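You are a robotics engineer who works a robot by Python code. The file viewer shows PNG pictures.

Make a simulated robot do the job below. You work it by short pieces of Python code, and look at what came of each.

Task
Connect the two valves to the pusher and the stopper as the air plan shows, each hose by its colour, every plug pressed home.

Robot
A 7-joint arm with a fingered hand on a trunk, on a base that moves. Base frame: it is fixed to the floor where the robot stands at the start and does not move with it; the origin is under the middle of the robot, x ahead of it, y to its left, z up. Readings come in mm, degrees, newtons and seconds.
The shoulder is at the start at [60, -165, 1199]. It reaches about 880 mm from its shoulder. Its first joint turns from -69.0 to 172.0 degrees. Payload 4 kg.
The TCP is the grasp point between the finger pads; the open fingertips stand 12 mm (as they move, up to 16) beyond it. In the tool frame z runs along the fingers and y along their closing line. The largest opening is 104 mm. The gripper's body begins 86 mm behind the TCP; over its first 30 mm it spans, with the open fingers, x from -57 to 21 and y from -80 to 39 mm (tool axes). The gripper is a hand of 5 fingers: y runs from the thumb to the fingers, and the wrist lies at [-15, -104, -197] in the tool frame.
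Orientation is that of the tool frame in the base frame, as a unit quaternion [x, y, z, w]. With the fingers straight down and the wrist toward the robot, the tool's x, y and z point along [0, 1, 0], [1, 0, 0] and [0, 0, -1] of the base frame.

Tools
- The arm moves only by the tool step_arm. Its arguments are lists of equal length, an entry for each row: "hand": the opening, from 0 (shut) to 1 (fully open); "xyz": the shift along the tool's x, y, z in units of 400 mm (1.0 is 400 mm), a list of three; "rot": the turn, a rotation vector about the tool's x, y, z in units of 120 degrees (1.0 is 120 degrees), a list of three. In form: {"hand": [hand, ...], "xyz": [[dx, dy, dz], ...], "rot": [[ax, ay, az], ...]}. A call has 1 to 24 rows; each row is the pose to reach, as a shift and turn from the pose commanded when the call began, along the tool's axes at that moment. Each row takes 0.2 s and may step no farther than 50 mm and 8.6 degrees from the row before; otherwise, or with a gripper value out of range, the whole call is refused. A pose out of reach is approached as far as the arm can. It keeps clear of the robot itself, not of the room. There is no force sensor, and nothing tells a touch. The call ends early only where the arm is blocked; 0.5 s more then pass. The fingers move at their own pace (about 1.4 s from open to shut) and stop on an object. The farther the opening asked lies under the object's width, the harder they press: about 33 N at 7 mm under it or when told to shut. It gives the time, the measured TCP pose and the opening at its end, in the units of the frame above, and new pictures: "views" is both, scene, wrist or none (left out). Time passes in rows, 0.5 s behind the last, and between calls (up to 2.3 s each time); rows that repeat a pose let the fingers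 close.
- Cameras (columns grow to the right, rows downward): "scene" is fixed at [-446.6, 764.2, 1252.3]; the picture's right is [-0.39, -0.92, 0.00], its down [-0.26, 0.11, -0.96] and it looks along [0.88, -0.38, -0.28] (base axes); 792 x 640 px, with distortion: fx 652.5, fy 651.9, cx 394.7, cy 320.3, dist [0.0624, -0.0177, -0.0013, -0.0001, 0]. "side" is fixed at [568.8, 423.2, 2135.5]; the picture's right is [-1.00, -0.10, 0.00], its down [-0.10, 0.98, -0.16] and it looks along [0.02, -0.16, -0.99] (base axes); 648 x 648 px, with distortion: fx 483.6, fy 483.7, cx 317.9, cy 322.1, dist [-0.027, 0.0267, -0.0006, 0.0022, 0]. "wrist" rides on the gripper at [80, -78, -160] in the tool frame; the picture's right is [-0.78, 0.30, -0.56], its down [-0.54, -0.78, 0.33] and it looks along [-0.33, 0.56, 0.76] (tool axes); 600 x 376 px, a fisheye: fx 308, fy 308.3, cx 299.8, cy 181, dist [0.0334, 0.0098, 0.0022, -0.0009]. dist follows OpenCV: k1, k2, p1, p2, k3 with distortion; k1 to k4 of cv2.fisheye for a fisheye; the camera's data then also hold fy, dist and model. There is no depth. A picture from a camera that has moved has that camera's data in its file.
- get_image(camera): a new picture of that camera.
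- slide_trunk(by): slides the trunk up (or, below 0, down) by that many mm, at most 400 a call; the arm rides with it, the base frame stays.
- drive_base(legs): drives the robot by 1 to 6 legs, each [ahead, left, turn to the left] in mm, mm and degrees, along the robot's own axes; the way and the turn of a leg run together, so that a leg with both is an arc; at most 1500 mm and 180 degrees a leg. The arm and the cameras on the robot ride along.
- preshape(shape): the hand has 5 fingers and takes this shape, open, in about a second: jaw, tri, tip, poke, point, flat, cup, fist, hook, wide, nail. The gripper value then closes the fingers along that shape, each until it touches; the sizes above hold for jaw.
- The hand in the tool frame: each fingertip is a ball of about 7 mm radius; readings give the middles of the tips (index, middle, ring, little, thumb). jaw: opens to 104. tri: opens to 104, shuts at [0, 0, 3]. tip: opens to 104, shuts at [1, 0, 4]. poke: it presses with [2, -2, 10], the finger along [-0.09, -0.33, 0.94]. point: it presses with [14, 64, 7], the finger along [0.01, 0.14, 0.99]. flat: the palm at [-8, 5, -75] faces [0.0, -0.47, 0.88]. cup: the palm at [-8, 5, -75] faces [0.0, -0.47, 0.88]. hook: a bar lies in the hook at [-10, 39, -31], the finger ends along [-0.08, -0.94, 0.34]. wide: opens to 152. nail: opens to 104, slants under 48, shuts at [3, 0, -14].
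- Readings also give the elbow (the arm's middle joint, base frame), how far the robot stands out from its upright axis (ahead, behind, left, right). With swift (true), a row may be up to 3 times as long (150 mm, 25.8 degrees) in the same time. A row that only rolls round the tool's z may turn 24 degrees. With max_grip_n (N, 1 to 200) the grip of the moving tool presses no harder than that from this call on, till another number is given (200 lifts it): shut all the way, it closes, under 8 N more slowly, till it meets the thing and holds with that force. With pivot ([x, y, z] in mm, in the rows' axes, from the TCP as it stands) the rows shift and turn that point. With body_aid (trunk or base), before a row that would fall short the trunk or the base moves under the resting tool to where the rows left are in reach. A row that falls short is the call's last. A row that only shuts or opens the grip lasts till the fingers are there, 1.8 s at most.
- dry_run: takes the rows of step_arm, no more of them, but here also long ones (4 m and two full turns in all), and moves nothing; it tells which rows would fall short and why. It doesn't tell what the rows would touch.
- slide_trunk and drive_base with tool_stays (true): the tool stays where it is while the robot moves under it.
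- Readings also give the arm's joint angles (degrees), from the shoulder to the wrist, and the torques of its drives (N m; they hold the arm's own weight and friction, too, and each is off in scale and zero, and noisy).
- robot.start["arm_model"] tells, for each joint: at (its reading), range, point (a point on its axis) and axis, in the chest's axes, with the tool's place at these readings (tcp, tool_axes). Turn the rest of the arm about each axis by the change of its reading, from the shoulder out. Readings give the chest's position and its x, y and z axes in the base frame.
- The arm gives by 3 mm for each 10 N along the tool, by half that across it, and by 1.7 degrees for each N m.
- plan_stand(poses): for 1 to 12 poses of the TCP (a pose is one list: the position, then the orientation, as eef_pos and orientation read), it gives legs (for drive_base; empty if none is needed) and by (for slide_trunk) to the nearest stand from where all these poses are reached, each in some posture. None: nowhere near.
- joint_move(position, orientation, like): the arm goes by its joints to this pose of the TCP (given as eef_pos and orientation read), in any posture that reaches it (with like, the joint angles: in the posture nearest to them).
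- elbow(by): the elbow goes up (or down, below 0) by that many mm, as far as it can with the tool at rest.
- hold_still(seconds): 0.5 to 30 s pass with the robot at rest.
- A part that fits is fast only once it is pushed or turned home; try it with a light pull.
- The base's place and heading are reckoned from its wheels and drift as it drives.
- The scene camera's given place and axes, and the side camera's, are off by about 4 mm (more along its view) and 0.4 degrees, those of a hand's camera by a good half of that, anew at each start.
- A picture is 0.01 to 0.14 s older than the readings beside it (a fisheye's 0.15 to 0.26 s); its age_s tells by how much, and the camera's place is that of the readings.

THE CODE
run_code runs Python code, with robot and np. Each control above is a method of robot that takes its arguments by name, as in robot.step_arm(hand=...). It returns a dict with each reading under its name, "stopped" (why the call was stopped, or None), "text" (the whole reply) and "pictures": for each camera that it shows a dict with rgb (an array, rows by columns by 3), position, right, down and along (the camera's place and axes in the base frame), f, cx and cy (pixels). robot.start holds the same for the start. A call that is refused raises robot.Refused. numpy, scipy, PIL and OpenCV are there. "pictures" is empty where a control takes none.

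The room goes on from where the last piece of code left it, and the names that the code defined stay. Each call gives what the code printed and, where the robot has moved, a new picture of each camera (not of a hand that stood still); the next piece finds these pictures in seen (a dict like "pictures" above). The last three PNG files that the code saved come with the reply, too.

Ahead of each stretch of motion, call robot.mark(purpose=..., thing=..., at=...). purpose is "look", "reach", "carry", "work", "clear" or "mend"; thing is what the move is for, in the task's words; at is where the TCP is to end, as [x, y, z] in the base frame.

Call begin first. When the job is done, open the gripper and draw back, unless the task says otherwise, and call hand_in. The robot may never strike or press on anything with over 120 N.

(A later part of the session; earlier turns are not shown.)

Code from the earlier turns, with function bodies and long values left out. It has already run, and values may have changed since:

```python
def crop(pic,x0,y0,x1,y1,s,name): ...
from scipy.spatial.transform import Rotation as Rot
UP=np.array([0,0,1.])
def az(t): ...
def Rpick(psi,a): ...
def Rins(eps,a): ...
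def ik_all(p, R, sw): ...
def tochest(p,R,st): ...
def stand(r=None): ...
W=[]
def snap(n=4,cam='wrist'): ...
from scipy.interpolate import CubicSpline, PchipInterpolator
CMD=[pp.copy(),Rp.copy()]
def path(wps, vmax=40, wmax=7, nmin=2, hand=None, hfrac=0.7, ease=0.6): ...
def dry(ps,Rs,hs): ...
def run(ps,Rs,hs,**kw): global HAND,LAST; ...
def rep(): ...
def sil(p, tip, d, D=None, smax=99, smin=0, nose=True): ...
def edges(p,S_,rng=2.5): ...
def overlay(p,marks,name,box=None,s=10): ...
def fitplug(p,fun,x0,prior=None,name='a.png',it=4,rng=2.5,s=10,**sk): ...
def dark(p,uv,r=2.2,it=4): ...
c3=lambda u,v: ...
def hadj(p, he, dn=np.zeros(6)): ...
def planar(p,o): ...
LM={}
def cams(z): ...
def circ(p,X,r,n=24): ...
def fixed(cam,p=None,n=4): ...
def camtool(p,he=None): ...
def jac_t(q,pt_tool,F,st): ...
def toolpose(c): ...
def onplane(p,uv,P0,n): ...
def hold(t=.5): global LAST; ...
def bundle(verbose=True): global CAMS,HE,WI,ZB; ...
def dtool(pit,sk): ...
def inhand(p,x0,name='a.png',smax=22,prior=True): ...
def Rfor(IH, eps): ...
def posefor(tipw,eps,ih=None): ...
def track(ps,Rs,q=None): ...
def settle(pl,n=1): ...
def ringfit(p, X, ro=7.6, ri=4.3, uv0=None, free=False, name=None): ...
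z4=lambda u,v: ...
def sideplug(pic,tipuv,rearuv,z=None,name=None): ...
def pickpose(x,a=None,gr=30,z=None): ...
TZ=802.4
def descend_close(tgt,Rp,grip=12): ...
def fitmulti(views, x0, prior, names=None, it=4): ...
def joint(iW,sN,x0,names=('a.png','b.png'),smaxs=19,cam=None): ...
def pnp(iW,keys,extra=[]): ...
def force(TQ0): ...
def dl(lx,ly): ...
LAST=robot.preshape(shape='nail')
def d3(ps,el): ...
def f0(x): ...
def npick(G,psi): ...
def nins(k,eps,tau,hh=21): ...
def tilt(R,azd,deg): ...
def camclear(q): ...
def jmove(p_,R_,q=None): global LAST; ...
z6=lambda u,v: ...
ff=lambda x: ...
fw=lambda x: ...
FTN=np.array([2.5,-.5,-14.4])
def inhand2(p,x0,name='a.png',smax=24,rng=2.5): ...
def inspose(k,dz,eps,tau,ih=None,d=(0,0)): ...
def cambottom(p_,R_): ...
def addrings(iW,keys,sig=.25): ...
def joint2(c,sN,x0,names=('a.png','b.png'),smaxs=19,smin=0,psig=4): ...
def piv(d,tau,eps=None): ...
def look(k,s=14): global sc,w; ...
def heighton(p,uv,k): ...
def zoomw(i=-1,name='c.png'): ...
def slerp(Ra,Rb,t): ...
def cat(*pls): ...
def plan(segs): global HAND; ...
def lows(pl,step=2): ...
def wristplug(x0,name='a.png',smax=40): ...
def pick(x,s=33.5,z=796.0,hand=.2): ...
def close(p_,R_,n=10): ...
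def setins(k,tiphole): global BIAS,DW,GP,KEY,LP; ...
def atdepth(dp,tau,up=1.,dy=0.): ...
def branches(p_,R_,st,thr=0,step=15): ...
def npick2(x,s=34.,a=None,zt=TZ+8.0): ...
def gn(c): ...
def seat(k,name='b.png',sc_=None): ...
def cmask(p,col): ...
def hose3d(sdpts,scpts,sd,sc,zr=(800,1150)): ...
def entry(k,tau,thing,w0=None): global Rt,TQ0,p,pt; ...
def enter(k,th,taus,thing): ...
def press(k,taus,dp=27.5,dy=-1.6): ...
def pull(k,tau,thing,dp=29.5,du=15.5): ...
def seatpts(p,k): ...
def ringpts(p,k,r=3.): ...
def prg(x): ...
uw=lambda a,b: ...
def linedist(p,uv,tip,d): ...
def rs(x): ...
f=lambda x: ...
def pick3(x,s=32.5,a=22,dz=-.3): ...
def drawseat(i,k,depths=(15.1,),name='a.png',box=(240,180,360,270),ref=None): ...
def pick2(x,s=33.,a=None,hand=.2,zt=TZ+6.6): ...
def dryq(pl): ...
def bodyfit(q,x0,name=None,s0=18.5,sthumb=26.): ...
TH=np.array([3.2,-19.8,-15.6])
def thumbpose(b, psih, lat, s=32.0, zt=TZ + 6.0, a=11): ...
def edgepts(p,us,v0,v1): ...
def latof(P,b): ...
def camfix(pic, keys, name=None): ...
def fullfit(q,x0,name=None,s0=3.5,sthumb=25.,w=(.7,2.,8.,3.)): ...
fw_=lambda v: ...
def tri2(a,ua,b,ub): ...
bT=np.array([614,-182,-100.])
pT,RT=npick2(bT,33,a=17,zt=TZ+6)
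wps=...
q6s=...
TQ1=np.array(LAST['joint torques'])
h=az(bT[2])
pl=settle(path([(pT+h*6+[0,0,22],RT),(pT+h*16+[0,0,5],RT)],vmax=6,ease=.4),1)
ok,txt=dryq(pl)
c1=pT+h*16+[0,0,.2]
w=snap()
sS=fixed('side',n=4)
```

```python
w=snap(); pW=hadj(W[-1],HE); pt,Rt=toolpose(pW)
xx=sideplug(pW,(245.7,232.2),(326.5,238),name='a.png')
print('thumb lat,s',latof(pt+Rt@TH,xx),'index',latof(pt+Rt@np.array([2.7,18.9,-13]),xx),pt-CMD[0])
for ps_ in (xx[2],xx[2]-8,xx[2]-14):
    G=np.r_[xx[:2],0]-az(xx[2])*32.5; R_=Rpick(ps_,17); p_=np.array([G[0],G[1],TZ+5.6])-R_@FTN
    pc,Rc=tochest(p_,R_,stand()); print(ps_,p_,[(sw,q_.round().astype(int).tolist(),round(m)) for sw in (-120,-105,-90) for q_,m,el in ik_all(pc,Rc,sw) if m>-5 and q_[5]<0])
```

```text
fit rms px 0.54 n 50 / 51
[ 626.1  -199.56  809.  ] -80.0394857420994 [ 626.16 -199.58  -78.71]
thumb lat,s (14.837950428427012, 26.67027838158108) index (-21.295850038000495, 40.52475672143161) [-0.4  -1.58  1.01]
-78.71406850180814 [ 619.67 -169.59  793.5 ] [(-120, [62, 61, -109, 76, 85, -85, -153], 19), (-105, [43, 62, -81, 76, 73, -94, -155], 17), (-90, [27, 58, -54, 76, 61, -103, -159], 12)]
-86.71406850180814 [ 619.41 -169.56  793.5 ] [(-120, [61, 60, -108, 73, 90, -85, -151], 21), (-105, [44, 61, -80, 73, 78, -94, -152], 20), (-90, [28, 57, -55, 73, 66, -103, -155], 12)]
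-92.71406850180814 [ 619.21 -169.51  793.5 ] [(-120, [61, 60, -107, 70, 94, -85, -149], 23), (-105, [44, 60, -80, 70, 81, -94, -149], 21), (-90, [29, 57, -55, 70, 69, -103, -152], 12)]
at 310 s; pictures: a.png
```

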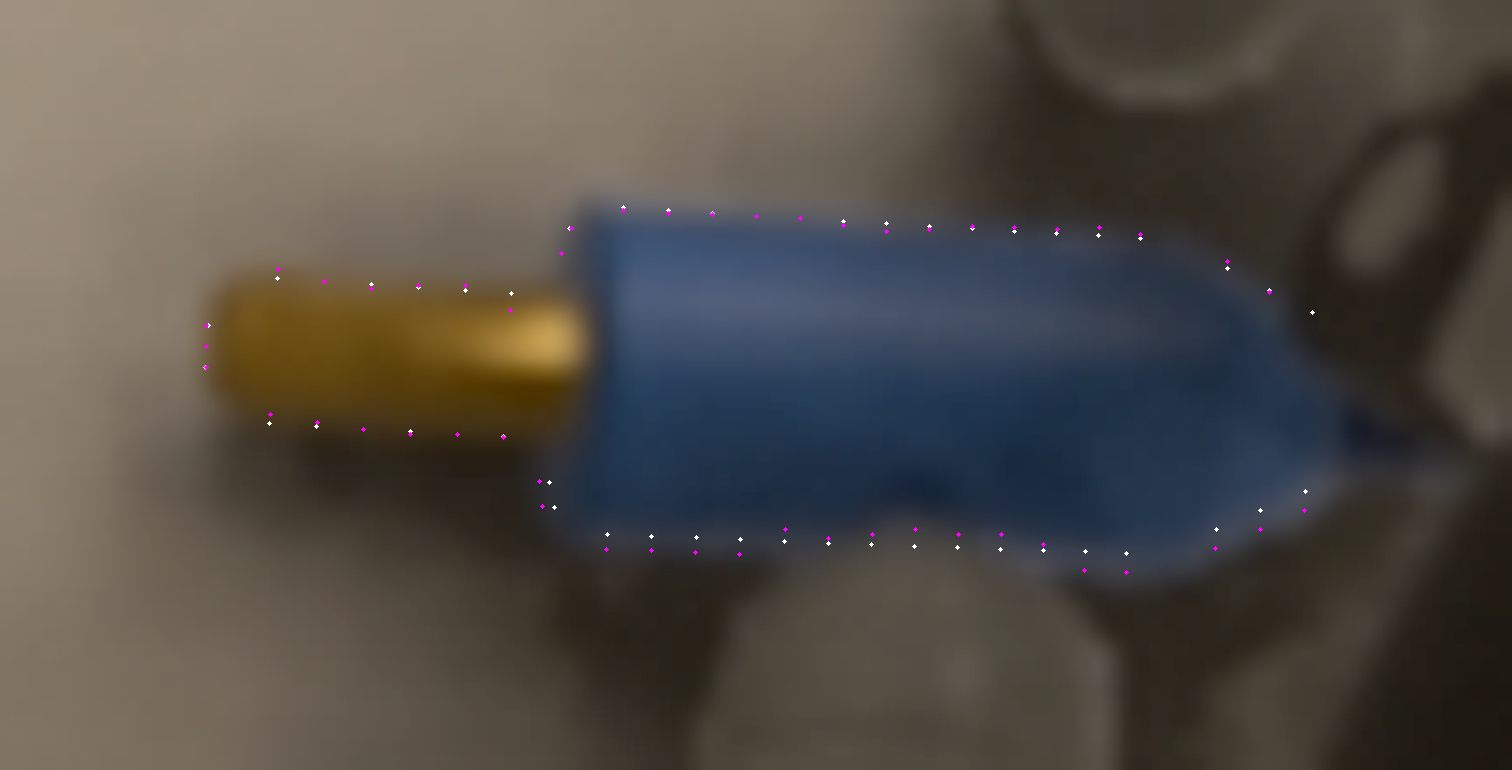

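```python
o=pt-CMD[0]; o[2]=0
G=np.r_[xx[:2],0]-az(xx[2])*32.8; R_=Rpick(-81,17); p_=np.array([G[0],G[1],TZ+5.6])-R_@FTN-o
pl=settle(path([(p_+[0,0,.6],R_)],vmax=3,wmax=5,ease=.6),1); ok,txt=dryq(pl); print(ok)
if ok:
    robot.mark(purpose='mend',thing='blue hose plug: grip anew',at=p_.round().tolist())
    run(*pl); print(force(TQ1)); w=snap(); pW=hadj(W[-1],HE); pt,Rt=toolpose(pW); crop(w,200,140,400,320,5,'c.png')
    x2=wristplug(xx+np.r_[(pt-CMD[0]-o)[:2],0],smax=45)
    print('thumb lat,s',latof(pt+Rt@TH,x2),'index',latof(pt+Rt@np.array([2.7,18.9,-13]),x2),pt-CMD[0])
```

```text
True
eef [ 620.3 -168.1  794.6] err [ 0.37 -0.39  0.5 ] [-0.02 -0.39 -0.08] w 24.0 tips [2.4, 18.9, -13.4] [3.4, -18.7, -14.7] 
 q [30.4, 59.3, -59.8, 75.8, 64.9, -101.0, -156.4] tq [9.36, 10.73, 5.62, 1.71, 0.09, -0.73, -0.01] chest z 1299.2
[0.48 0.75 2.42]
fit rms px 0.29 n 47 / 47
[ 627.25 -198.58  -78.71] -> [ 628.84 -198.28  -78.95]
thumb lat,s (17.479586048903474, 31.79179212444238) index (-21.197478639060996, 32.90519535946939) [ 0.69 -0.58 -0.82]
at 312 s; pictures: scene, wrist, side, c.png, a.png
```

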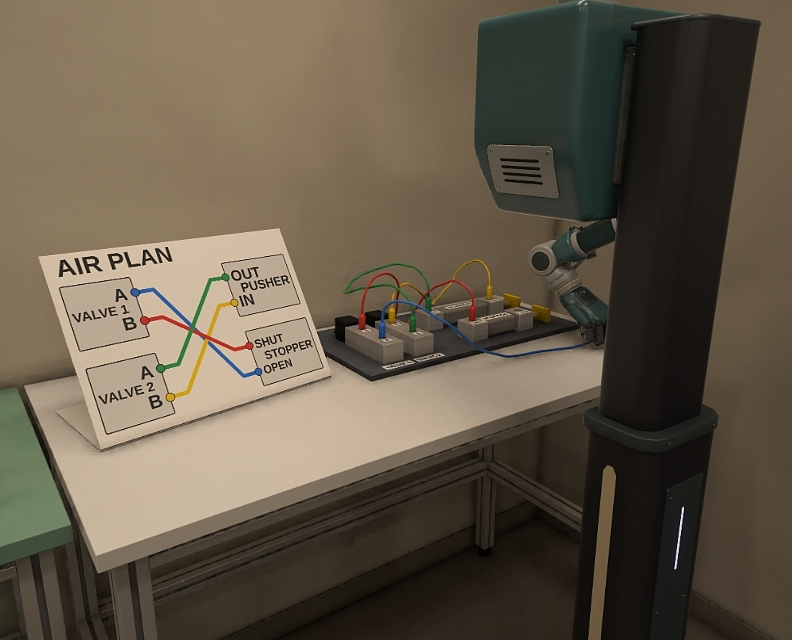

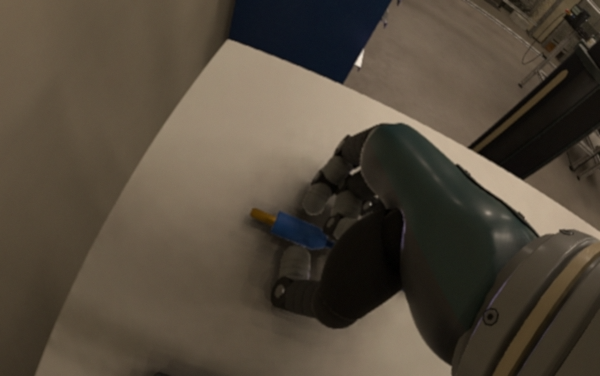

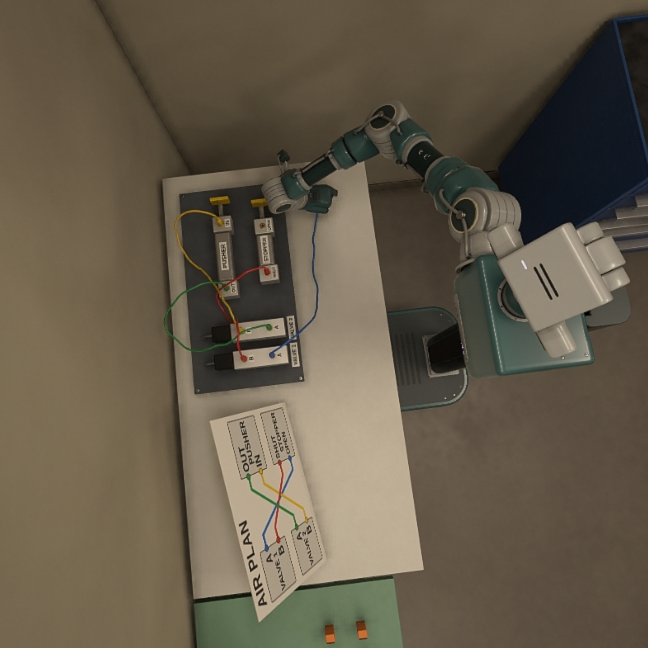

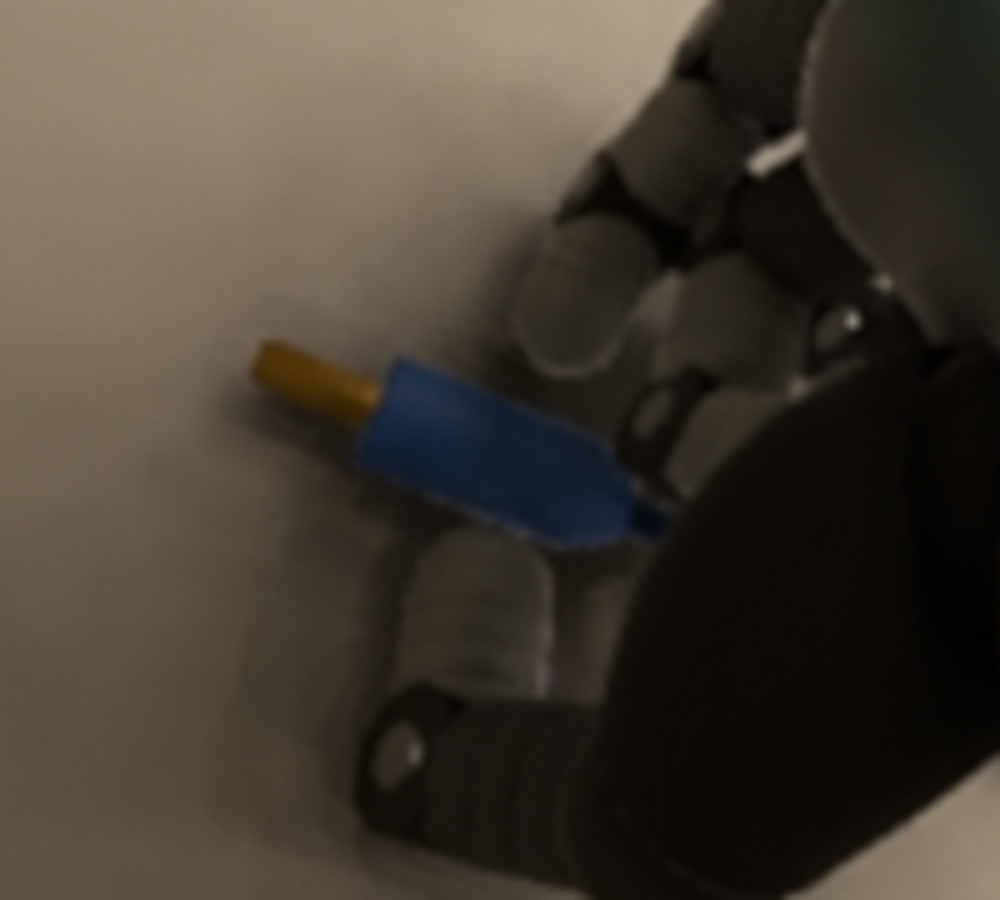

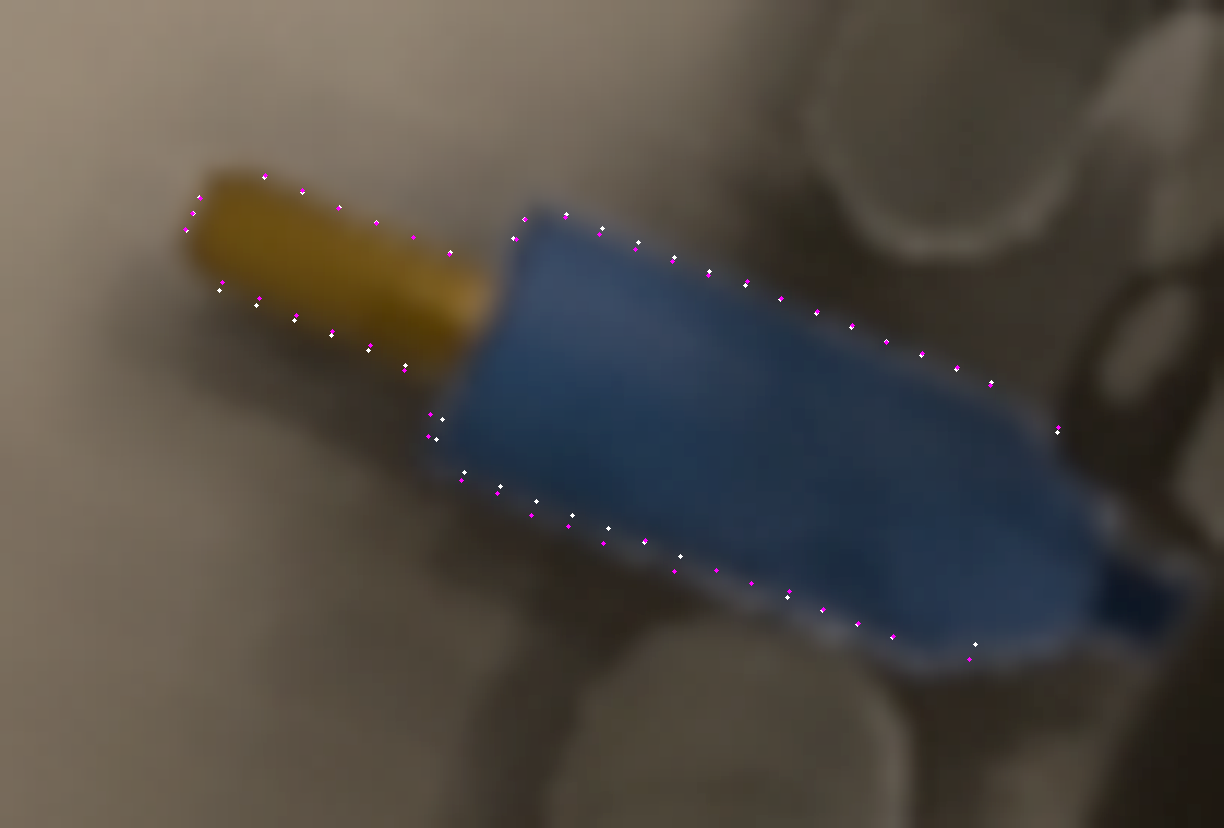

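```python
close(CMD[0]-CMD[1][:,1]*1.1-az(x2[2])*.5+[0,0,-.2],CMD[1].copy(),n=11); w=snap(); crop(w,220,160,380,300,6,'c.png'); print(force(TQ1))
IH=inhand2(W[-1],[34,-1.5,-6,17,-1],smax=26,rng=3)
```

```text
eef [ 620.8 -166.5  793. ] err [-0.12  0.55 -0.3 ] [-0.04 -0.23 -0.11] w 9.2 tips [3.0, 10.8, -14.2] [3.5, -13.0, -15.0] 
 q [30.4, 59.2, -59.8, 75.7, 64.9, -101.1, -156.4] tq [9.69, 10.06, 5.43, 1.87, 0.07, -0.45, -0.04] chest z 1299.2
[-0.3   0.45  3.51]
fit rms px 0.34 n 31 / 31
in hand [33.83 -2.16 -4.19 17.24 -2.57] at the tips [  2.8   -0.7  -13.82]
at 314 s; pictures: scene, wrist, side, c.png, a.png
```

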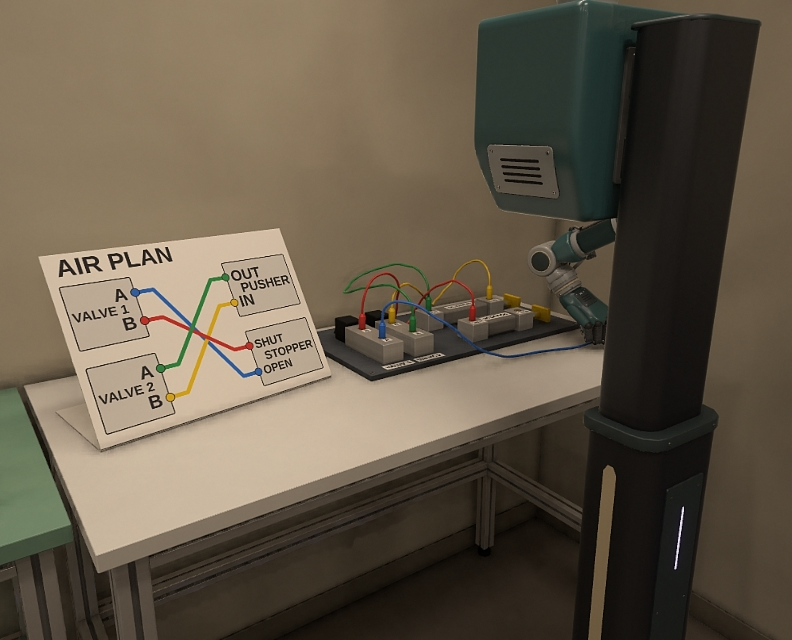

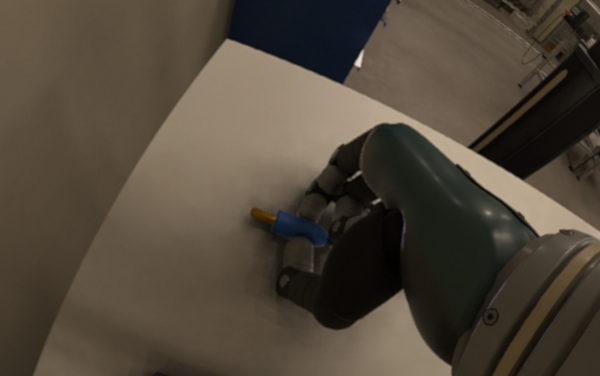

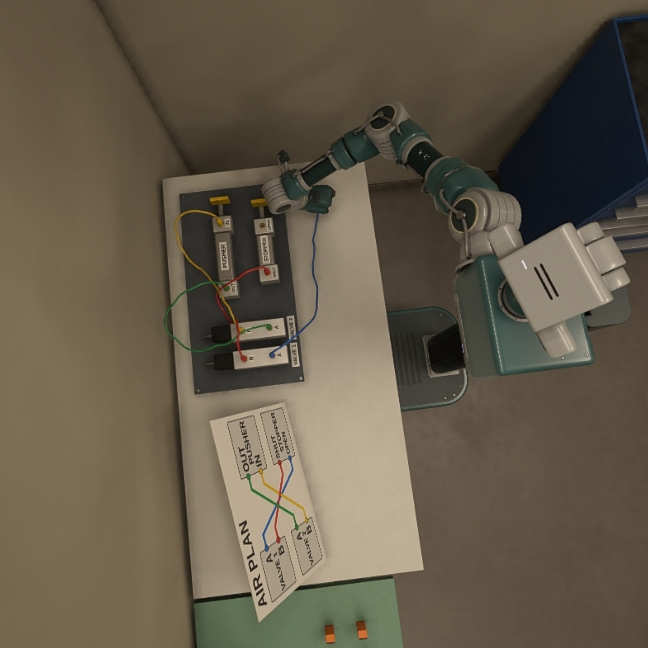

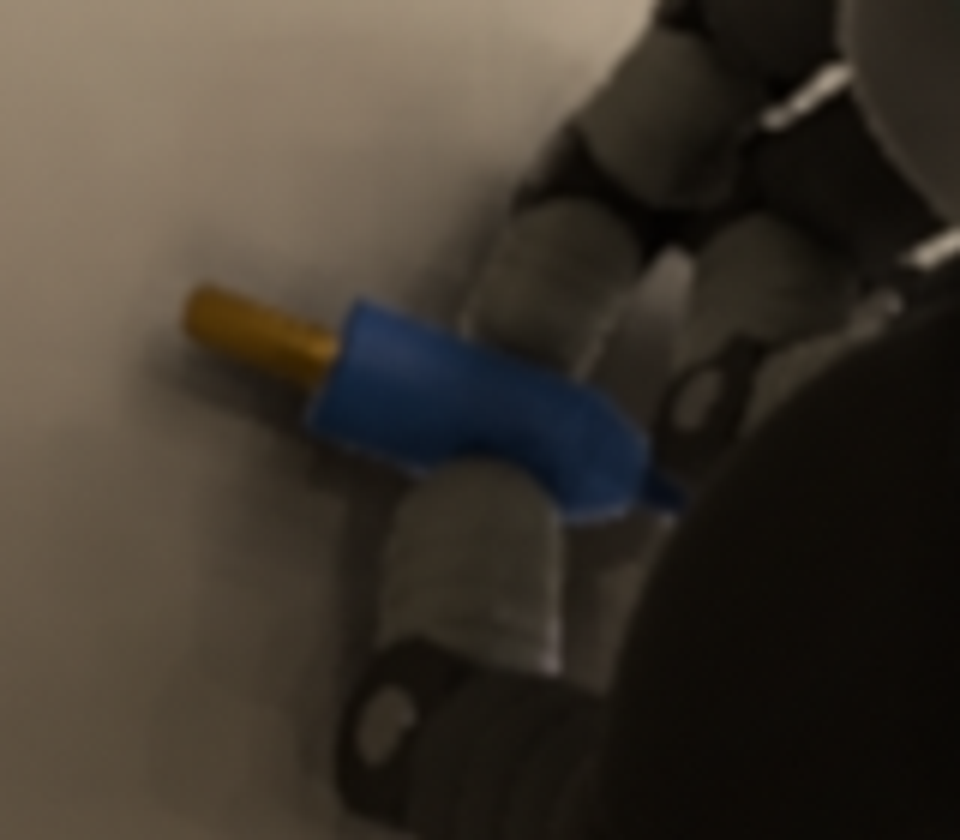

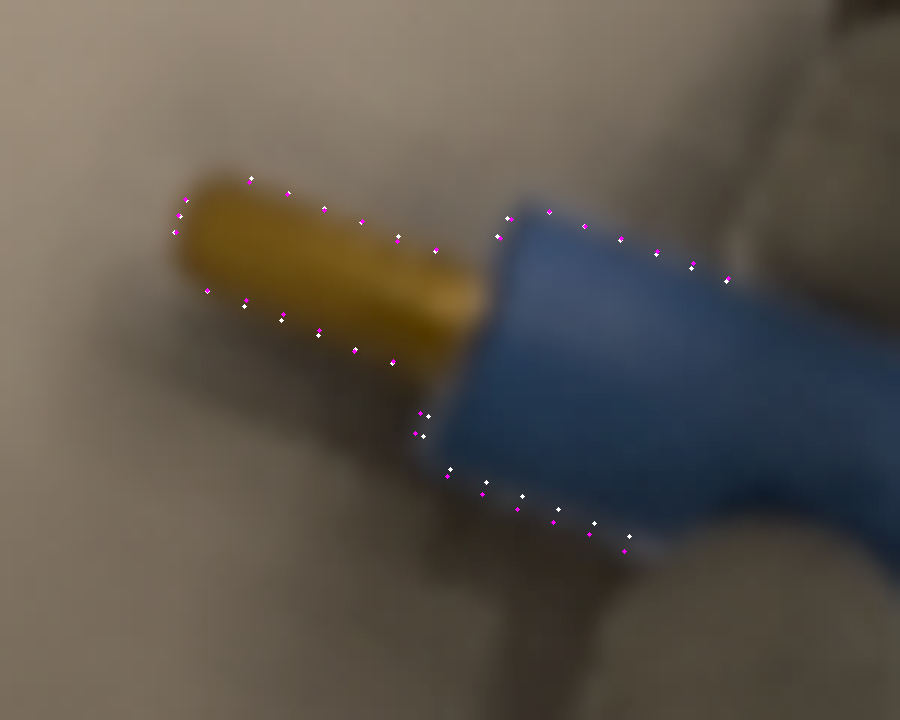

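```python
from scipy.optimize import minimize
import time
class Rod:
    def __init__(s,L=570.,N=30,Lg=100.,gj=1.):
        s.N=N; s.l=L/N; s.L=L; s.w=1/Lg**3; s.gj=gj; s.a=LM['V1A']+UP*33.5
    def ends(s,p,R,th):
        d=R@dtool(th,0); rear=p+R@np.array([2.8,-.8,-14.8])-d*15.5; return rear,d,R[:,1]
    def full(s,v,rear,d):
        return np.vstack([s.a-UP*s.l,s.a,v.reshape(-1,3),rear,rear+d*s.l])
    def twist(s,t,m,ref):
        u=np.array([1.,0,0]); a=t[:-1]; b=t[1:]; ab=a+b; den=1+(a*b).sum(1)
        for i in range(len(a)): u=u-ab[i]*(u@b[i])/den[i]
        T=np.arctan2(np.cross(u,m)@t[-1],u@m)+s.T0
        return T+2*np.pi*np.round((ref-T)/(2*np.pi))
    def floor(s,X):
        q_=(X[:,:2]-LM['V1A'][:2])@np.array([az(12.3)[:2],az(102.3)[:2]]).T
        def sb(x0,x1,y0,y1):
            sg=lambda z:1/(1+np.exp(-z/3.)); return sg(q_[:,0]-x0)*sg(x1-q_[:,0])*sg(q_[:,1]-y0)*sg(y1-q_[:,1])
        return 804.5+11*sb(-76,260,-520,75)+39*(sb(-45,110,-100,25)+sb(-36,14,-385,-205)+sb(70,120,-410,-115))
    def eg(s,v,rear,d,m,ref):
        X=s.full(v,rear,d); e_=np.diff(X,axis=0); le=np.linalg.norm(e_,axis=1); t=e_/le[:,None]; G=np.zeros_like(X)
        c=np.clip((t[:-1]*t[1:]).sum(1),-.999,1); E=(2*(1-c)/(1+c)).sum()/s.l; dc=-4/(1+c)**2/s.l
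        ge=np.zeros_like(e_); ge[:-1]+=dc[:,None]*(t[1:]-c[:,None]*t[:-1])/le[:-1,None]; ge[1:]+=dc[:,None]*(t[:-1]-c[:,None]*t[1:])/le[1:,None]
        T=s.twist(t,m,ref); E+=s.gj*T*T/2/s.L; kb=2*np.cross(t[:-1],t[1:])/(1+c)[:,None]; f=s.gj*T/s.L
        ge[:-1]+=f*kb/2/le[:-1,None]; ge[1:]+=f*kb/2/le[1:,None]
        ks=3e-3; E+=ks/2*((le-s.l)**2).sum(); ge+=ks*(le-s.l)[:,None]*t
        G[1:]+=ge; G[:-1]-=ge
        E+=s.w*s.l*X[2:-2,2].sum(); G[:,2]+=s.w*s.l
        pen=np.clip(s.floor(X)-X[:,2],0,None); kc=5e-5; E+=kc/2*(pen[2:-2]**2).sum(); G[:,2]-=kc*pen
        act=pen>0
        if act.any():
            for j in (0,1):
                Y=X.copy(); Y[:,j]+=.01; G[:,j]+=kc*pen*(s.floor(Y)-s.floor(X))/.01
        s.T=T; return E*1e4,G[2:-2].ravel()*1e4
    def solve(s,p,R,th,it=400):
        rear,d,m=s.ends(p,R,th); ref=s.Tw
        r=minimize(s.eg,s.v,args=(rear,d,m,ref),jac=True,method='L-BFGS-B',options=dict(maxiter=it,maxcor=30,ftol=1e-13,gtol=1e-4)); s.v=r.x; s.eg(s.v,rear,d,m,ref); s.Tw=s.T
        e1=s.eg(s.v,*s.ends(p,R,th+.05),s.Tw)[0]; e0=s.eg(s.v,*s.ends(p,R,th-.05),s.Tw)[0]
        s.X=s.full(s.v,rear,d); s.M=-(e1-e0)/1e4/np.radians(.1)*1000; return s.M   # EI per metre; >0 raises the pitch
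    def init(s,pts,p,R,th,tw):
        rear,d,m=s.ends(p,R,th); P_=np.vstack([s.a,pts,rear]); tt=np.r_[0,np.cumsum(np.linalg.norm(np.diff(P_,axis=0),axis=1))]
        s.v=PchipInterpolator(tt,P_)(np.linspace(0,tt[-1],s.N+1))[1:-1].ravel(); X=s.full(s.v,rear,d); t=np.diff(X,axis=0); t/=np.linalg.norm(t,axis=1)[:,None]
        s.T0=0; s.T0=np.radians(tw)-s.twist(t,m,0); s.Tw=np.radians(tw); print('guess length',tt[-1])
sS=fixed('side',n=4); sC=fixed('scene',n=4)
sdp=[(220+(a+.5)/4-.5,150+(b+.5)/4-.5) for a,b in [(225,803),(260,778),(300,750),(345,712),(378,672),(388,610),(388,550),(372,480),(375,400),(375,340),(388,275)]]
scp=[(382,322),(383,312),(388,304.5),(398,302),(412,305),(430,314),(450,329),(470,343),(490,354),(510,357),(535,353),(560,349),(585,345)]
Hn=hose3d(sdp,scp,sS,sC,zr=(800,1000))
rod_=Rod(); rod_.init(np.vstack([LM['V1A']+UP*58,Hn]),CMD[0],CMD[1],17,20)
rear,d_,m_=rod_.ends(CMD[0],CMD[1],17); g0_=rod_.eg(rod_.v,rear,d_,m_,rod_.Tw); dv=np.random.randn(len(rod_.v))*1e-4; print('grad check',rod_.eg(rod_.v+dv,rear,d_,m_,rod_.Tw)[0]-g0_[0],g0_[1]@dv)
rod_.Tw=rod_.Tw; rod_.T0+=3; g0_=rod_.eg(rod_.v,rear,d_,m_,rod_.Tw+3); print('grad check twisted',rod_.eg(rod_.v+dv,rear,d_,m_,rod_.Tw+3)[0]-g0_[0],g0_[1]@dv); rod_.T0-=3
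for Lg in (70,90,120):
    r_=Rod(L=560,Lg=Lg); r_.init(np.vstack([LM['V1A']+UP*58,Hn]),CMD[0],CMD[1],17,20); t0=time.time(); M_=r_.solve(CMD[0],CMD[1],17,3000); print(Lg,round(M_,1),round(np.degrees(r_.Tw)),time.time()-t0); print(r_.X[2:-2:3].round().tolist())
```

```text
[680. 307. 923.] 0.2
[660. 290. 931.] 0.3
[637. 270. 928.] 0.3
[611. 240. 909.] 0.1
[593. 208. 881.] 0.1
[591. 158. 843.] 0.2
[596. 110. 820.] 0.3
[612.  57. 804.] 0.3
[615.  -2. 804.] 0.3
[620. -47. 802.] 0.1
[615. -96. 805.] 0.2
guess length 575.3818185132568
grad check 0.011529109598086507 0.011515192907618698
grad check twisted 0.01188397502846783 0.011870074851076244
guess length 575.3818185132568
70 -5.7 22 3.0392277240753174
[[686.0, 308.0, 901.0], [641.0, 280.0, 896.0], [612.0, 252.0, 858.0], [593.0, 214.0, 821.0], [581.0, 163.0, 804.0], [577.0, 107.0, 803.0], [580.0, 51.0, 803.0], [589.0, -4.0, 803.0], [600.0, -59.0, 803.0], [612.0, -113.0, 806.0]]
guess length 575.3818185132568
90 -3.7 29 2.9179739952087402
[[688.0, 309.0, 902.0], [647.0, 277.0, 914.0], [613.0, 243.0, 886.0], [592.0, 207.0, 849.0], [581.0, 161.0, 819.0], [578.0, 107.0, 805.0], [581.0, 52.0, 803.0], [590.0, -4.0, 804.0], [601.0, -59.0, 804.0], [612.0, -113.0, 806.0]]
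guess length 575.3818185132568
120 -2.5 40 2.6983046531677246
[[690.0, 309.0, 903.0], [657.0, 276.0, 931.0], [622.0, 235.0, 920.0], [598.0, 195.0, 889.0], [585.0, 153.0, 855.0], [580.0, 105.0, 827.0], [583.0, 52.0, 809.0], [591.0, -3.0, 804.0], [602.0, -58.0, 804.0], [612.0, -113.0, 807.0]]
at 314 s; pictures: none, as the robot has not moved
```

```python
def mkpath(start,wps,vmax=20,wmax=4):
    c0=[CMD[0].copy(),CMD[1].copy()]; CMD[0],CMD[1]=start; pl=path(wps,vmax=vmax,wmax=wmax,ease=0); CMD[0],CMD[1]=c0; return pl
def sim(r_,pl,th,Mc=None,it=250):
    out=[]
    for p_,R_ in zip(pl[0],pl[1]):
        M_=r_.solve(p_,R_,th,it); n=0
        while Mc and abs(M_)>Mc and n<4:
            th+=np.sign(M_)*4; M_=r_.solve(p_,R_,th,it); n+=1
        out.append((M_,th,np.degrees(r_.Tw)))
    return np.array(out),th
st=(np.array([417,409,792.]),Rpick(-126,11))
r1=Rod(L=565,Lg=118); r1.init(np.array([[698,345,930],[705,400,935],[690,470,890],[640,520,830],[560,515,805],[490,480,805]]),*st,3,0); print(r1.solve(*st,3,2000),np.degrees(r1.Tw),r1.X[2:-2:4].round().tolist())
old1=mkpath(st,[(st[0]+[0,0,28],st[1]),(np.array([435,385,885.]),Rins(49,97)),(np.array([520,250,960.]),Rins(24,82)),(np.array([645,85,998.]),Rins(-6,58))])
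o1,_=sim(r1,old1,3); print(o1[::2].T.round(1)); print(r1.X[2:-2:3].round().tolist())
old2=mkpath((old1[0][-1],old1[1][-1]),[(np.array([705,2,998.]),Rins(-22,49)),(np.array([765,-44,960.]),Rins(-29,31)),(np.array([786,-55,918.]),Rins(-29,21))])
o2,_=sim(r1,old2,-7); print(o2.T.round(1)); print(r1.X[2:-2:3].round().tolist())
for th in (-20,-35,-50,-65): print(th,round(r1.solve(old2[0][-1],old2[1][-1],th,500),1),round(np.degrees(r1.Tw)))
print(r1.X[2:-2:3].round().tolist())
r3=Rod(L=565,Lg=118); s3=(pT+[0,0,45],RT); r3.init(np.vstack([LM['V1A']+UP*58,Hn,[618,-135,812]]),*s3,-62,175); print('hover over the table',r3.solve(*s3,-62,2000),np.degrees(r3.Tw))
```

```text
guess length 535.5518674471759
5.905048389101376 -5.172550797681387 [[697.0, 321.0, 904.0], [709.0, 385.0, 933.0], [711.0, 454.0, 904.0], [686.0, 505.0, 857.0], [629.0, 533.0, 818.0], [556.0, 526.0, 804.0], [490.0, 490.0, 804.0], [438.0, 436.0, 804.0]]
[[ -3.2  -9.4 -12.7 -16.2 -17.1 -18.2 -19.3 -20.6 -23.  -26.1 -25.2 -28.7 -23.1]
 [  3.    3.    3.    3.    3.    3.    3.    3.    3.    3.    3.    3.    3. ]
 [ -1.7   4.7   1.   -7.5 -19.5 -30.9 -46.  -59.3 -81.9 -91.  -79.6 -34.1  12.3]]
[[691.0, 308.0, 904.0], [665.0, 268.0, 928.0], [643.0, 221.0, 908.0], [641.0, 178.0, 872.0], [661.0, 133.0, 844.0], [696.0, 90.0, 845.0], [727.0, 59.0, 879.0], [739.0, 51.0, 933.0], [724.0, 59.0, 987.0], [683.0, 75.0, 1020.0]]
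[[-22.3 -22.1 -21.5 -21.  -24.2 -23.3 -25.7 -25.  -25.8 -25.5 -25.3 -23.4 -21.1]
 [ -7.   -7.   -7.   -7.   -7.   -7.   -7.   -7.   -7.   -7.   -7.   -7.   -7. ]
 [ 24.8  36.3  52.1  66.4  89.1  96.3 110.8 124.4 133.4 145.2 157.1 169.4 182.3]]
[[696.0, 306.0, 903.0], [702.0, 256.0, 925.0], [718.0, 204.0, 910.0], [743.0, 161.0, 883.0], [776.0, 122.0, 860.0], [815.0, 82.0, 850.0], [851.0, 40.0, 860.0], [871.0, -2.0, 891.0], [859.0, -37.0, 932.0], [811.0, -55.0, 952.0]]
-20 -19.4 178
-35 -17.0 176
-50 -13.9 185
-65 -12.7 202
[[697.0, 307.0, 903.0], [714.0, 261.0, 929.0], [741.0, 213.0, 918.0], [773.0, 175.0, 893.0], [810.0, 139.0, 870.0], [847.0, 99.0, 854.0], [874.0, 50.0, 847.0], [883.0, -4.0, 856.0], [865.0, -49.0, 883.0], [821.0, -65.0, 913.0]]
guess length 590.1479901649624
hover over the table 20.629583757555906 183.49087931358963
at 314 s; pictures: none, as the robot has not moved
```

```python
import copy
rb=Rod(L=565,Lg=118); rb.init(np.vstack([LM['V1A']+UP*58,Hn]),CMD[0],CMD[1],17,15); rb.solve(CMD[0],CMD[1],17,2000); print(np.degrees(rb.Tw))
IHp=np.array([34.2,-1.5,-6,15,0]); st=(CMD[0].copy(),CMD[1].copy()); lift=(st[0]+[0,0,28],st[1])
def cand(name,w_,eps,th=15):
    r_=copy.deepcopy(rb); pl=mkpath(st,[lift]+[(np.array(a,float),Rins(b,c)) for a,b,c in w_]+[inspose('OPEN',36,eps,25,ih=IHp),inspose('OPEN',2,eps,th,ih=IHp)],vmax=25,wmax=7)
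    o_,_=sim(r_,pl,th,it=200); r_.solve(pl[0][-1],pl[1][-1],th,800); print(name,o_[:,0].round().astype(int).tolist(),'end',round(r_.M,1),'twist',round(np.degrees(r_.Tw))); print('   ',r_.X[2:-2:4].round().astype(int).tolist()); return r_
ra=cand('A',[([640,-165,880],80,95),([690,-145,950],40,62),([750,-95,965],-5,35)],-35)
rB=cand('B',[([640,-165,900],90,70),([700,-140,950],60,35),([755,-90,950],10,25)],-35)
rC=cand('C',[([640,-165,900],50,100),([700,-140,960],0,80),([755,-90,965],-30,45)],-35)
```

```text
guess length 575.3818185132568
31.448319848542866
A [-7, -10, -12, -14, -15, -15, -16, -16, -18, -18, -20, -16, -23, -18, -21, -17, -21, -20, -22, -19, -19, -18, -17, -15, -14, -14] end -14.4 twist 131
    [[698, 307, 903], [730, 248, 927], [773, 194, 899], [824, 145, 872], [869, 86, 878], [876, 25, 918], [830, -21, 950], [768, -42, 920]]
B [-7, -10, -13, -15, -16, -18, -18, -18, -18, -19, -18, -17, -18, -18, -17, -16, -14, -12, -11, -9, -7, -5, -2, 0, 2, 5, 7, 8, 10] end 18.9 twist 135
    [[689, 313, 904], [629, 293, 935], [582, 244, 907], [590, 180, 872], [636, 122, 874], [686, 77, 907], [728, 24, 941], [759, -36, 920]]
C [-7, -9, -10, -11, -11, -12, -13, -12, -13, -16, -15, -17, -14, -15, -17, -18, -19, -19, -19, -19, -18, -18, -17, -17, -14, -14, -14] end -14.4 twist 131
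    [[698, 307, 903], [730, 248, 927], [773, 194, 899], [824, 145, 872], [869, 86, 878], [876, 25, 918], [830, -21, 950], [768, -42, 920]]
at 314 s; pictures: none, as the robot has not moved
```

```python
def ikrow(pl,step=3):
    o=[]
    for a,b in list(zip(pl[0],pl[1]))[::step]:
        pc,Rc=tochest(a,b,stand()); c=[(m,sw,q_) for sw in (-120,-105,-90,-75) for q_,m,el in ik_all(pc,Rc,sw) if q_[5]<0]
        m,sw,q_=max(c,key=lambda z:z[0]) if c else (-99,0,np.zeros(7)); o.append((round(m),sw,*q_[4:].round().astype(int).tolist()))
    return o
def cand2(name,w_,eps,th=15):
    r_=cand(name,w_,eps,th); pl=mkpath(st,[lift]+[(np.array(a,float),Rins(b,c)) for a,b,c in w_]+[inspose('OPEN',36,eps,25,ih=IHp),inspose('OPEN',2,eps,th,ih=IHp)],vmax=25,wmax=7); print('   ik',ikrow(pl)); return r_
cand2('B1',[([630,-165,880],88,70),([680,-140,915],58,38),([750,-85,935],12,26)],-15)
cand2('B2',[([640,-120,880],88,75),([680,-70,930],55,42),([745,-45,940],12,28)],-15)
cand2('B3',[([640,-185,860],75,80),([690,-175,900],45,45),([755,-110,935],5,28)],-15)
cand2('B4',[([650,-165,870],100,75),([700,-130,915],70,40),([755,-80,935],20,26)],-15);
```

```text
B1 [-7, -10, -13, -15, -17, -17, -18, -17, -18, -18, -18, -17, -17, -17, -16, -15, -13, -10, -8, -5, -1, 2, 6, 8, 11] end 14.8 twist 132
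    [[689, 313, 904], [629, 294, 938], [580, 245, 914], [583, 179, 882], [625, 118, 883], [675, 71, 914], [721, 20, 943], [758, -37, 920]]
   ik [(21, -120, 88, -86, -151), (4, -105, 93, -95, -168), (0, -120, 122, -91, 172), (6, -120, 139, -92, 166), (7, -120, 157, -91, 162), (1, -75, 127, -83, -171), (9, -75, 130, -55, -163), (45, -120, -115, -23, 112), (48, -120, -85, -40, 75)]
B2 [-7, -11, -14, -15, -17, -18, -19, -19, -19, -19, -18, -18, -17, -17, -13, -12, -9, -6, -2, 0, 4, 7, 9, 11, 14] end 14.8 twist 132
    [[689, 313, 904], [630, 294, 938], [580, 245, 914], [583, 179, 883], [625, 118, 883], [675, 71, 914], [721, 20, 943], [758, -37, 920]]
   ik [(21, -120, 88, -86, -151), (8, -105, 95, -95, -164), (3, -75, 90, -111, -169), (6, -75, 106, -103, -166), (6, -75, 120, -93, -166), (13, -75, 124, -71, -159), (18, -75, 124, -47, -154), (43, -120, -107, -22, 106), (48, -120, -85, -40, 75)]
B3 [-7, -10, -11, -12, -14, -14, -15, -15, -17, -17, -17, -17, -17, -19, -17, -18, -18, -17, -17, -16, -17, -17, -17, -18] end -17.3 twist 124
    [[699, 308, 903], [736, 252, 929], [782, 199, 904], [833, 149, 879], [875, 88, 886], [877, 25, 923], [829, -22, 952], [768, -42, 920]]
   ik [(21, -120, 88, -86, -151), (10, -105, 93, -94, -162), (3, -75, 84, -110, -169), (1, -75, 100, -105, -171), (0, -120, 156, -85, 172), (8, -75, 124, -78, -164), (16, -75, 127, -49, -156), (42, -120, -85, -25, 86)]
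B4 [-7, -11, -13, -15, -16, -17, -17, -19, -19, -18, -18, -18, -18, -18, -17, -16, -14, -12, -10, -7, -5, -2, 1, 4, 7, 9, 11] end 14.8 twist 132
    [[689, 313, 904], [630, 294, 938], [580, 245, 914], [583, 179, 883], [625, 118, 883], [675, 71, 914], [721, 20, 943], [758, -37, 920]]
   ik [(21, -120, 88, -86, -151), (-1, -105, 91, -97, -173), (6, -120, 118, -93, 166), (12, -120, 136, -98, 160), (11, -120, 153, -101, 158), (0, -105, 152, -83, 172), (4, -75, 131, -69, -168), (13, -75, 129, -41, -159), (42, -120, -84, -26, 85)]
at 314 s; pictures: none, as the robot has not moved
```

```python
def Rr(eps,tau,rho): return Rins(eps,tau)@Rot.from_rotvec([0,0,np.radians(rho)]).as_matrix()
def cand3(name,w_,eps,th=15,tauh=25):
    r_=copy.deepcopy(rb); pl=mkpath(st,[lift]+w_+[inspose('OPEN',36,eps,tauh,ih=IHp),inspose('OPEN',2,eps,th,ih=IHp)],vmax=25,wmax=7)
    o_,_=sim(r_,pl,th,it=200); r_.solve(pl[0][-1],pl[1][-1],th,800); print(name,o_[:,0].round().astype(int).tolist(),'end',round(r_.M,1),'twist',round(np.degrees(r_.Tw))); print('   ',r_.X[2:-2:4].round().astype(int).tolist()); print('   ik',ikrow(pl)); return pl
O1=Rr(5,30,-75)
pD=cand3('D',[(np.array([625,-165,880.]),slerp(st[1],O1,.5)),(np.array([660,-150,940.]),O1),(np.array([740,-95,950.]),Rr(-10,27,-35))],-20); lows(pD,3)
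O2=Rr(15,38,-55)
pE=cand3('E',[(np.array([625,-150,880.]),slerp(st[1],O2,.5)),(np.array([660,-110,935.]),O2),(np.array([740,-70,945.]),Rr(-5,28,-22))],-20)
```

```text
D [-7, -9, -11, -12, -13, -13, -13, -12, -11, -11, -9, -8, -7, -6, -4, -4, -3, -3, -2, 0, 2, 3, 4, 5, 6] end 16.0 twist 133
    [[689, 313, 904], [629, 294, 937], [580, 245, 913], [584, 179, 880], [628, 119, 881], [677, 72, 912], [723, 21, 943], [758, -37, 920]]
   ik [(21, -120, 88, -86, -151), (23, -105, 76, -82, -149), (26, -120, 80, -52, -146), (25, -120, 78, -32, -147), (31, -120, 87, -20, -140), (33, -120, 89, -10, -122), (34, -120, -43, -5, 27), (37, -120, -60, -24, 59), (46, -120, -74, -44, 68)]
tcp [ 621. -167.  819.] low [ 646. -165.  824.] cam [ 703. -184.  995.] 985
tcp [ 623. -166.  859.] low [ 597. -171.  856.] cam [ 647. -215. 1046.] 1040
tcp [ 629. -163.  896.] low [ 606. -166.  885.] cam [ 592. -243. 1070.] 1064
tcp [ 654. -153.  936.] low [ 579. -168.  905.] cam [ 562. -256. 1075.] 1065
tcp [ 685. -135.  945.] low [ 613. -126.  906.] cam [ 559. -244. 1048.] 1034
tcp [ 722. -110.  949.] low [657. -73. 914.] cam [ 567. -205. 1020.] 1004
tcp [752. -84. 948.] low [700. -25. 922.] cam [ 574. -154.  987.] 970
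tcp [776. -57. 931.] low [742.  17. 919.] cam [585. -91. 939.] 922
tcp [776. -47. 886.] low [706. -94. 875.] cam [585. -61. 850.] 830
E [-7, -10, -12, -14, -14, -14, -14, -15, -15, -13, -11, -10, -8, -6, -5, -4, -2, -1, -1, 1, 2, 3, 5, 6] end 15.6 twist 132
    [[689, 313, 904], [629, 294, 937], [581, 245, 912], [585, 179, 880], [629, 119, 880], [678, 72, 912], [723, 21, 943], [758, -37, 920]]
   ik [(21, -120, 88, -86, -151), (21, -120, 92, -72, -151), (18, -105, 89, -67, -154), (14, -90, 90, -63, -158), (21, -75, 88, -61, -151), (33, -75, 89, -46, -138), (36, -120, -92, -10, 82), (39, -120, -63, -30, 67)]
at 314 s; pictures: none, as the robot has not moved
```

```python
def minq6(pl,sws=(-115,-100,-85)): return [[round(min([abs(q_[5]) for q_,m_,el_ in ik_all(*tochest(a,b,stand()),sw)] or [999])) for a,b in list(zip(pl[0],pl[1]))[4::2]] for sw in sws]
O3=Rr(-2,44,-68); wF=[(np.array([625,-162,880.]),slerp(st[1],O3,.5)),(np.array([660,-140,940.]),O3),(np.array([740,-88,950.]),Rr(-24,38,-32))]
pF=cand3('F',wF,-29,tauh=26); print(minq6(pF)); print(minq6(pD))
EPS=-29; ph,Rh=inspose('OPEN',36,EPS,26,ih=IHp)
pl=plan([([(CMD[0]+[0,0,24],CMD[1])],dict(vmax=10,ease=.5)),(wF+[(ph,Rh)],dict(vmax=34,wmax=7.3,ease=.4))]); print(len(pl[0])); print(dry(*tuple(a[-24:] for a in pl))); lows(pl,3)
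```

```text
F [-7, -9, -11, -12, -13, -13, -14, -13, -13, -12, -11, -10, -9, -9, -10, -9, -10, -9, -11, -10, -12, -11, -15, -14, -15] end -15.5 twist 129
    [[698, 307, 903], [732, 249, 928], [776, 195, 900], [826, 146, 874], [871, 87, 880], [876, 25, 919], [829, -21, 951], [768, -42, 920]]
   ik [(21, -120, 87, -86, -151), (25, -105, 80, -84, -147), (29, -120, 92, -56, -143), (32, -120, 94, -38, -140), (32, -120, 94, -27, -122), (32, -120, 76, -17, -85), (31, -105, 39, -20, -44), (34, -105, -27, -26, 26), (44, -120, -59, -54, 59)]
[[71, 60, 49, 39, 31, 24, 18, 16, 23, 37, 51], [82, 72, 62, 52, 44, 37, 30, 23, 21, 29, 40], [94, 84, 74, 64, 57, 49, 42, 33, 23, 23, 29]]
[[68, 56, 43, 30, 24, 17, 10, 4, 14, 27, 40], [80, 68, 56, 43, 37, 30, 23, 13, 7, 16, 29], [91, 80, 68, 55, 50, 43, 35, 25, 14, 9, 18]]
25
every row is in reach
fingertips at the last pose, as now bent (base frame): [[774.0, -36.0, 920.0], [738.0, -32.0, 950.0], [738.0, -34.0, 967.0], [738.0, -35.0, 979.0], [762.0, -57.0, 921.0]]
tcp [ 621. -167.  800.] low [ 646. -165.  806.] cam [ 703. -184.  977.] 967
tcp [ 621. -167.  827.] low [ 596. -172.  831.] cam [ 691. -193. 1007.] 998
tcp [ 623. -164.  863.] low [ 598. -166.  860.] cam [ 645. -221. 1048.] 1042
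tcp [ 636. -155.  912.] low [ 613. -151.  902.] cam [ 594. -241. 1081.] 1074
tcp [ 670. -134.  942.] low [ 591. -119.  922.] cam [ 566. -232. 1075.] 1064
tcp [ 708. -110.  948.] low [642. -65. 927.] cam [ 561. -187. 1051.] 1037
tcp [742. -87. 950.] low [697. -19. 935.] cam [ 566. -126. 1024.] 1009
tcp [765. -67. 936.] low [738.  10. 927.] cam [572. -78. 966.] 949
tcp [780. -52. 917.] low [703. -87. 915.] cam [586. -34. 915.] 899
at 314 s; pictures: scene, wrist, side
```

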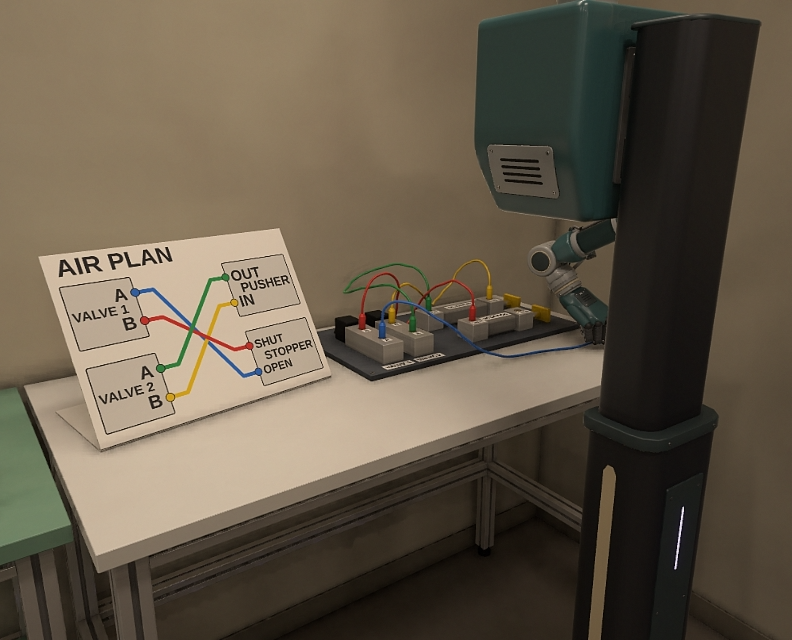

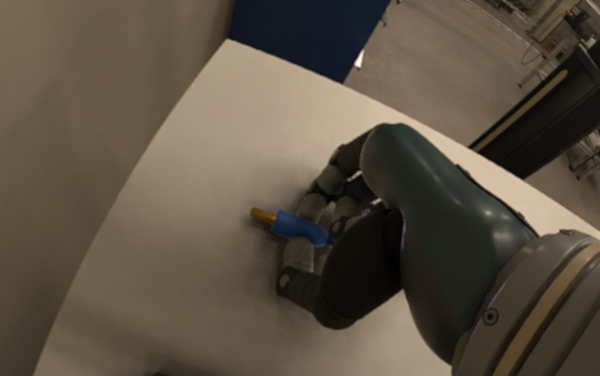

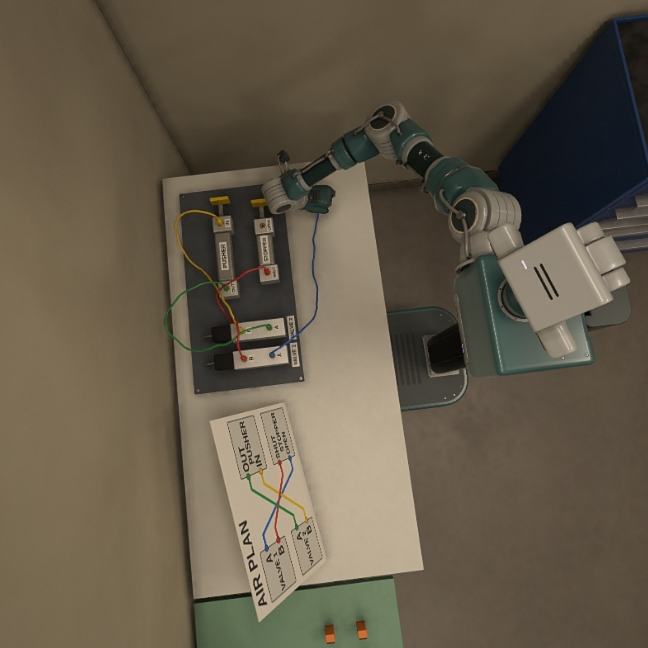

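```python
O4=Rr(0,33,-72); wG=[(np.array([622,-160,880.]),slerp(st[1],O4,.5)),(np.array([645,-130,938.]),O4),(np.array([712,-85,948.]),Rr(-20,29,-28))]
pGp=cand3('G',wG,-26,tauh=23); print(minq6(pGp))
EPS=-26; ph,Rh=inspose('OPEN',36,EPS,23,ih=IHp)
pl=plan([([(CMD[0]+[0,0,22],CMD[1])],dict(vmax=12,ease=.5)),(wG+[(ph,Rh)],dict(vmax=34,wmax=7.3,ease=.35))]); print(len(pl[0])); print(dry(*tuple(a[-24:] for a in pl))); lows(pl,3)
```

```text
G [-7, -9, -11, -12, -13, -13, -13, -13, -12, -12, -10, -8, -7, -6, -5, -4, -4, -3, -4, -3, 0, 5, 8, 9, 9] end 17.1 twist 134
    [[689, 313, 904], [629, 293, 937], [581, 245, 911], [587, 179, 878], [631, 120, 878], [681, 74, 911], [725, 22, 942], [759, -36, 920]]
   ik [(21, -120, 88, -86, -151), (25, -105, 77, -82, -147), (31, -120, 82, -53, -141), (25, -120, 74, -34, -133), (24, -120, 69, -22, -115), (25, -120, 46, -12, -75), (26, -120, -11, -15, 0), (32, -120, -46, -31, 47), (44, -120, -64, -51, 61)]
[[69, 57, 45, 33, 26, 19, 14, 14, 22, 34, 47], [81, 69, 58, 45, 38, 31, 24, 19, 17, 25, 36], [92, 81, 70, 57, 51, 43, 36, 29, 19, 18, 25]]
24
every row is in reach
fingertips at the last pose, as now bent (base frame): [[772.0, -35.0, 920.0], [735.0, -32.0, 948.0], [734.0, -34.0, 966.0], [733.0, -35.0, 978.0], [761.0, -56.0, 921.0]]
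tcp [ 621. -167.  825.] low [ 596. -172.  829.] cam [ 689. -192. 1006.] 997
tcp [ 621. -163.  861.] low [ 596. -166.  857.] cam [ 636. -218. 1048.] 1043
tcp [ 627. -152.  905.] low [ 604. -151.  893.] cam [ 575. -235. 1074.] 1067
tcp [ 648. -127.  939.] low [ 573. -126.  905.] cam [ 535. -228. 1063.] 1051
tcp [ 673. -109.  945.] low [606. -74. 910.] cam [ 521. -196. 1032.] 1017
tcp [704. -90. 948.] low [654. -30. 921.] cam [ 525. -146. 1002.] 985
tcp [741. -70. 939.] low [709.   5. 923.] cam [548. -93. 956.] 939
tcp [780. -51. 918.] low [704. -90. 913.] cam [585. -43. 907.] 890
at 314 s; pictures: scene, wrist, side
```

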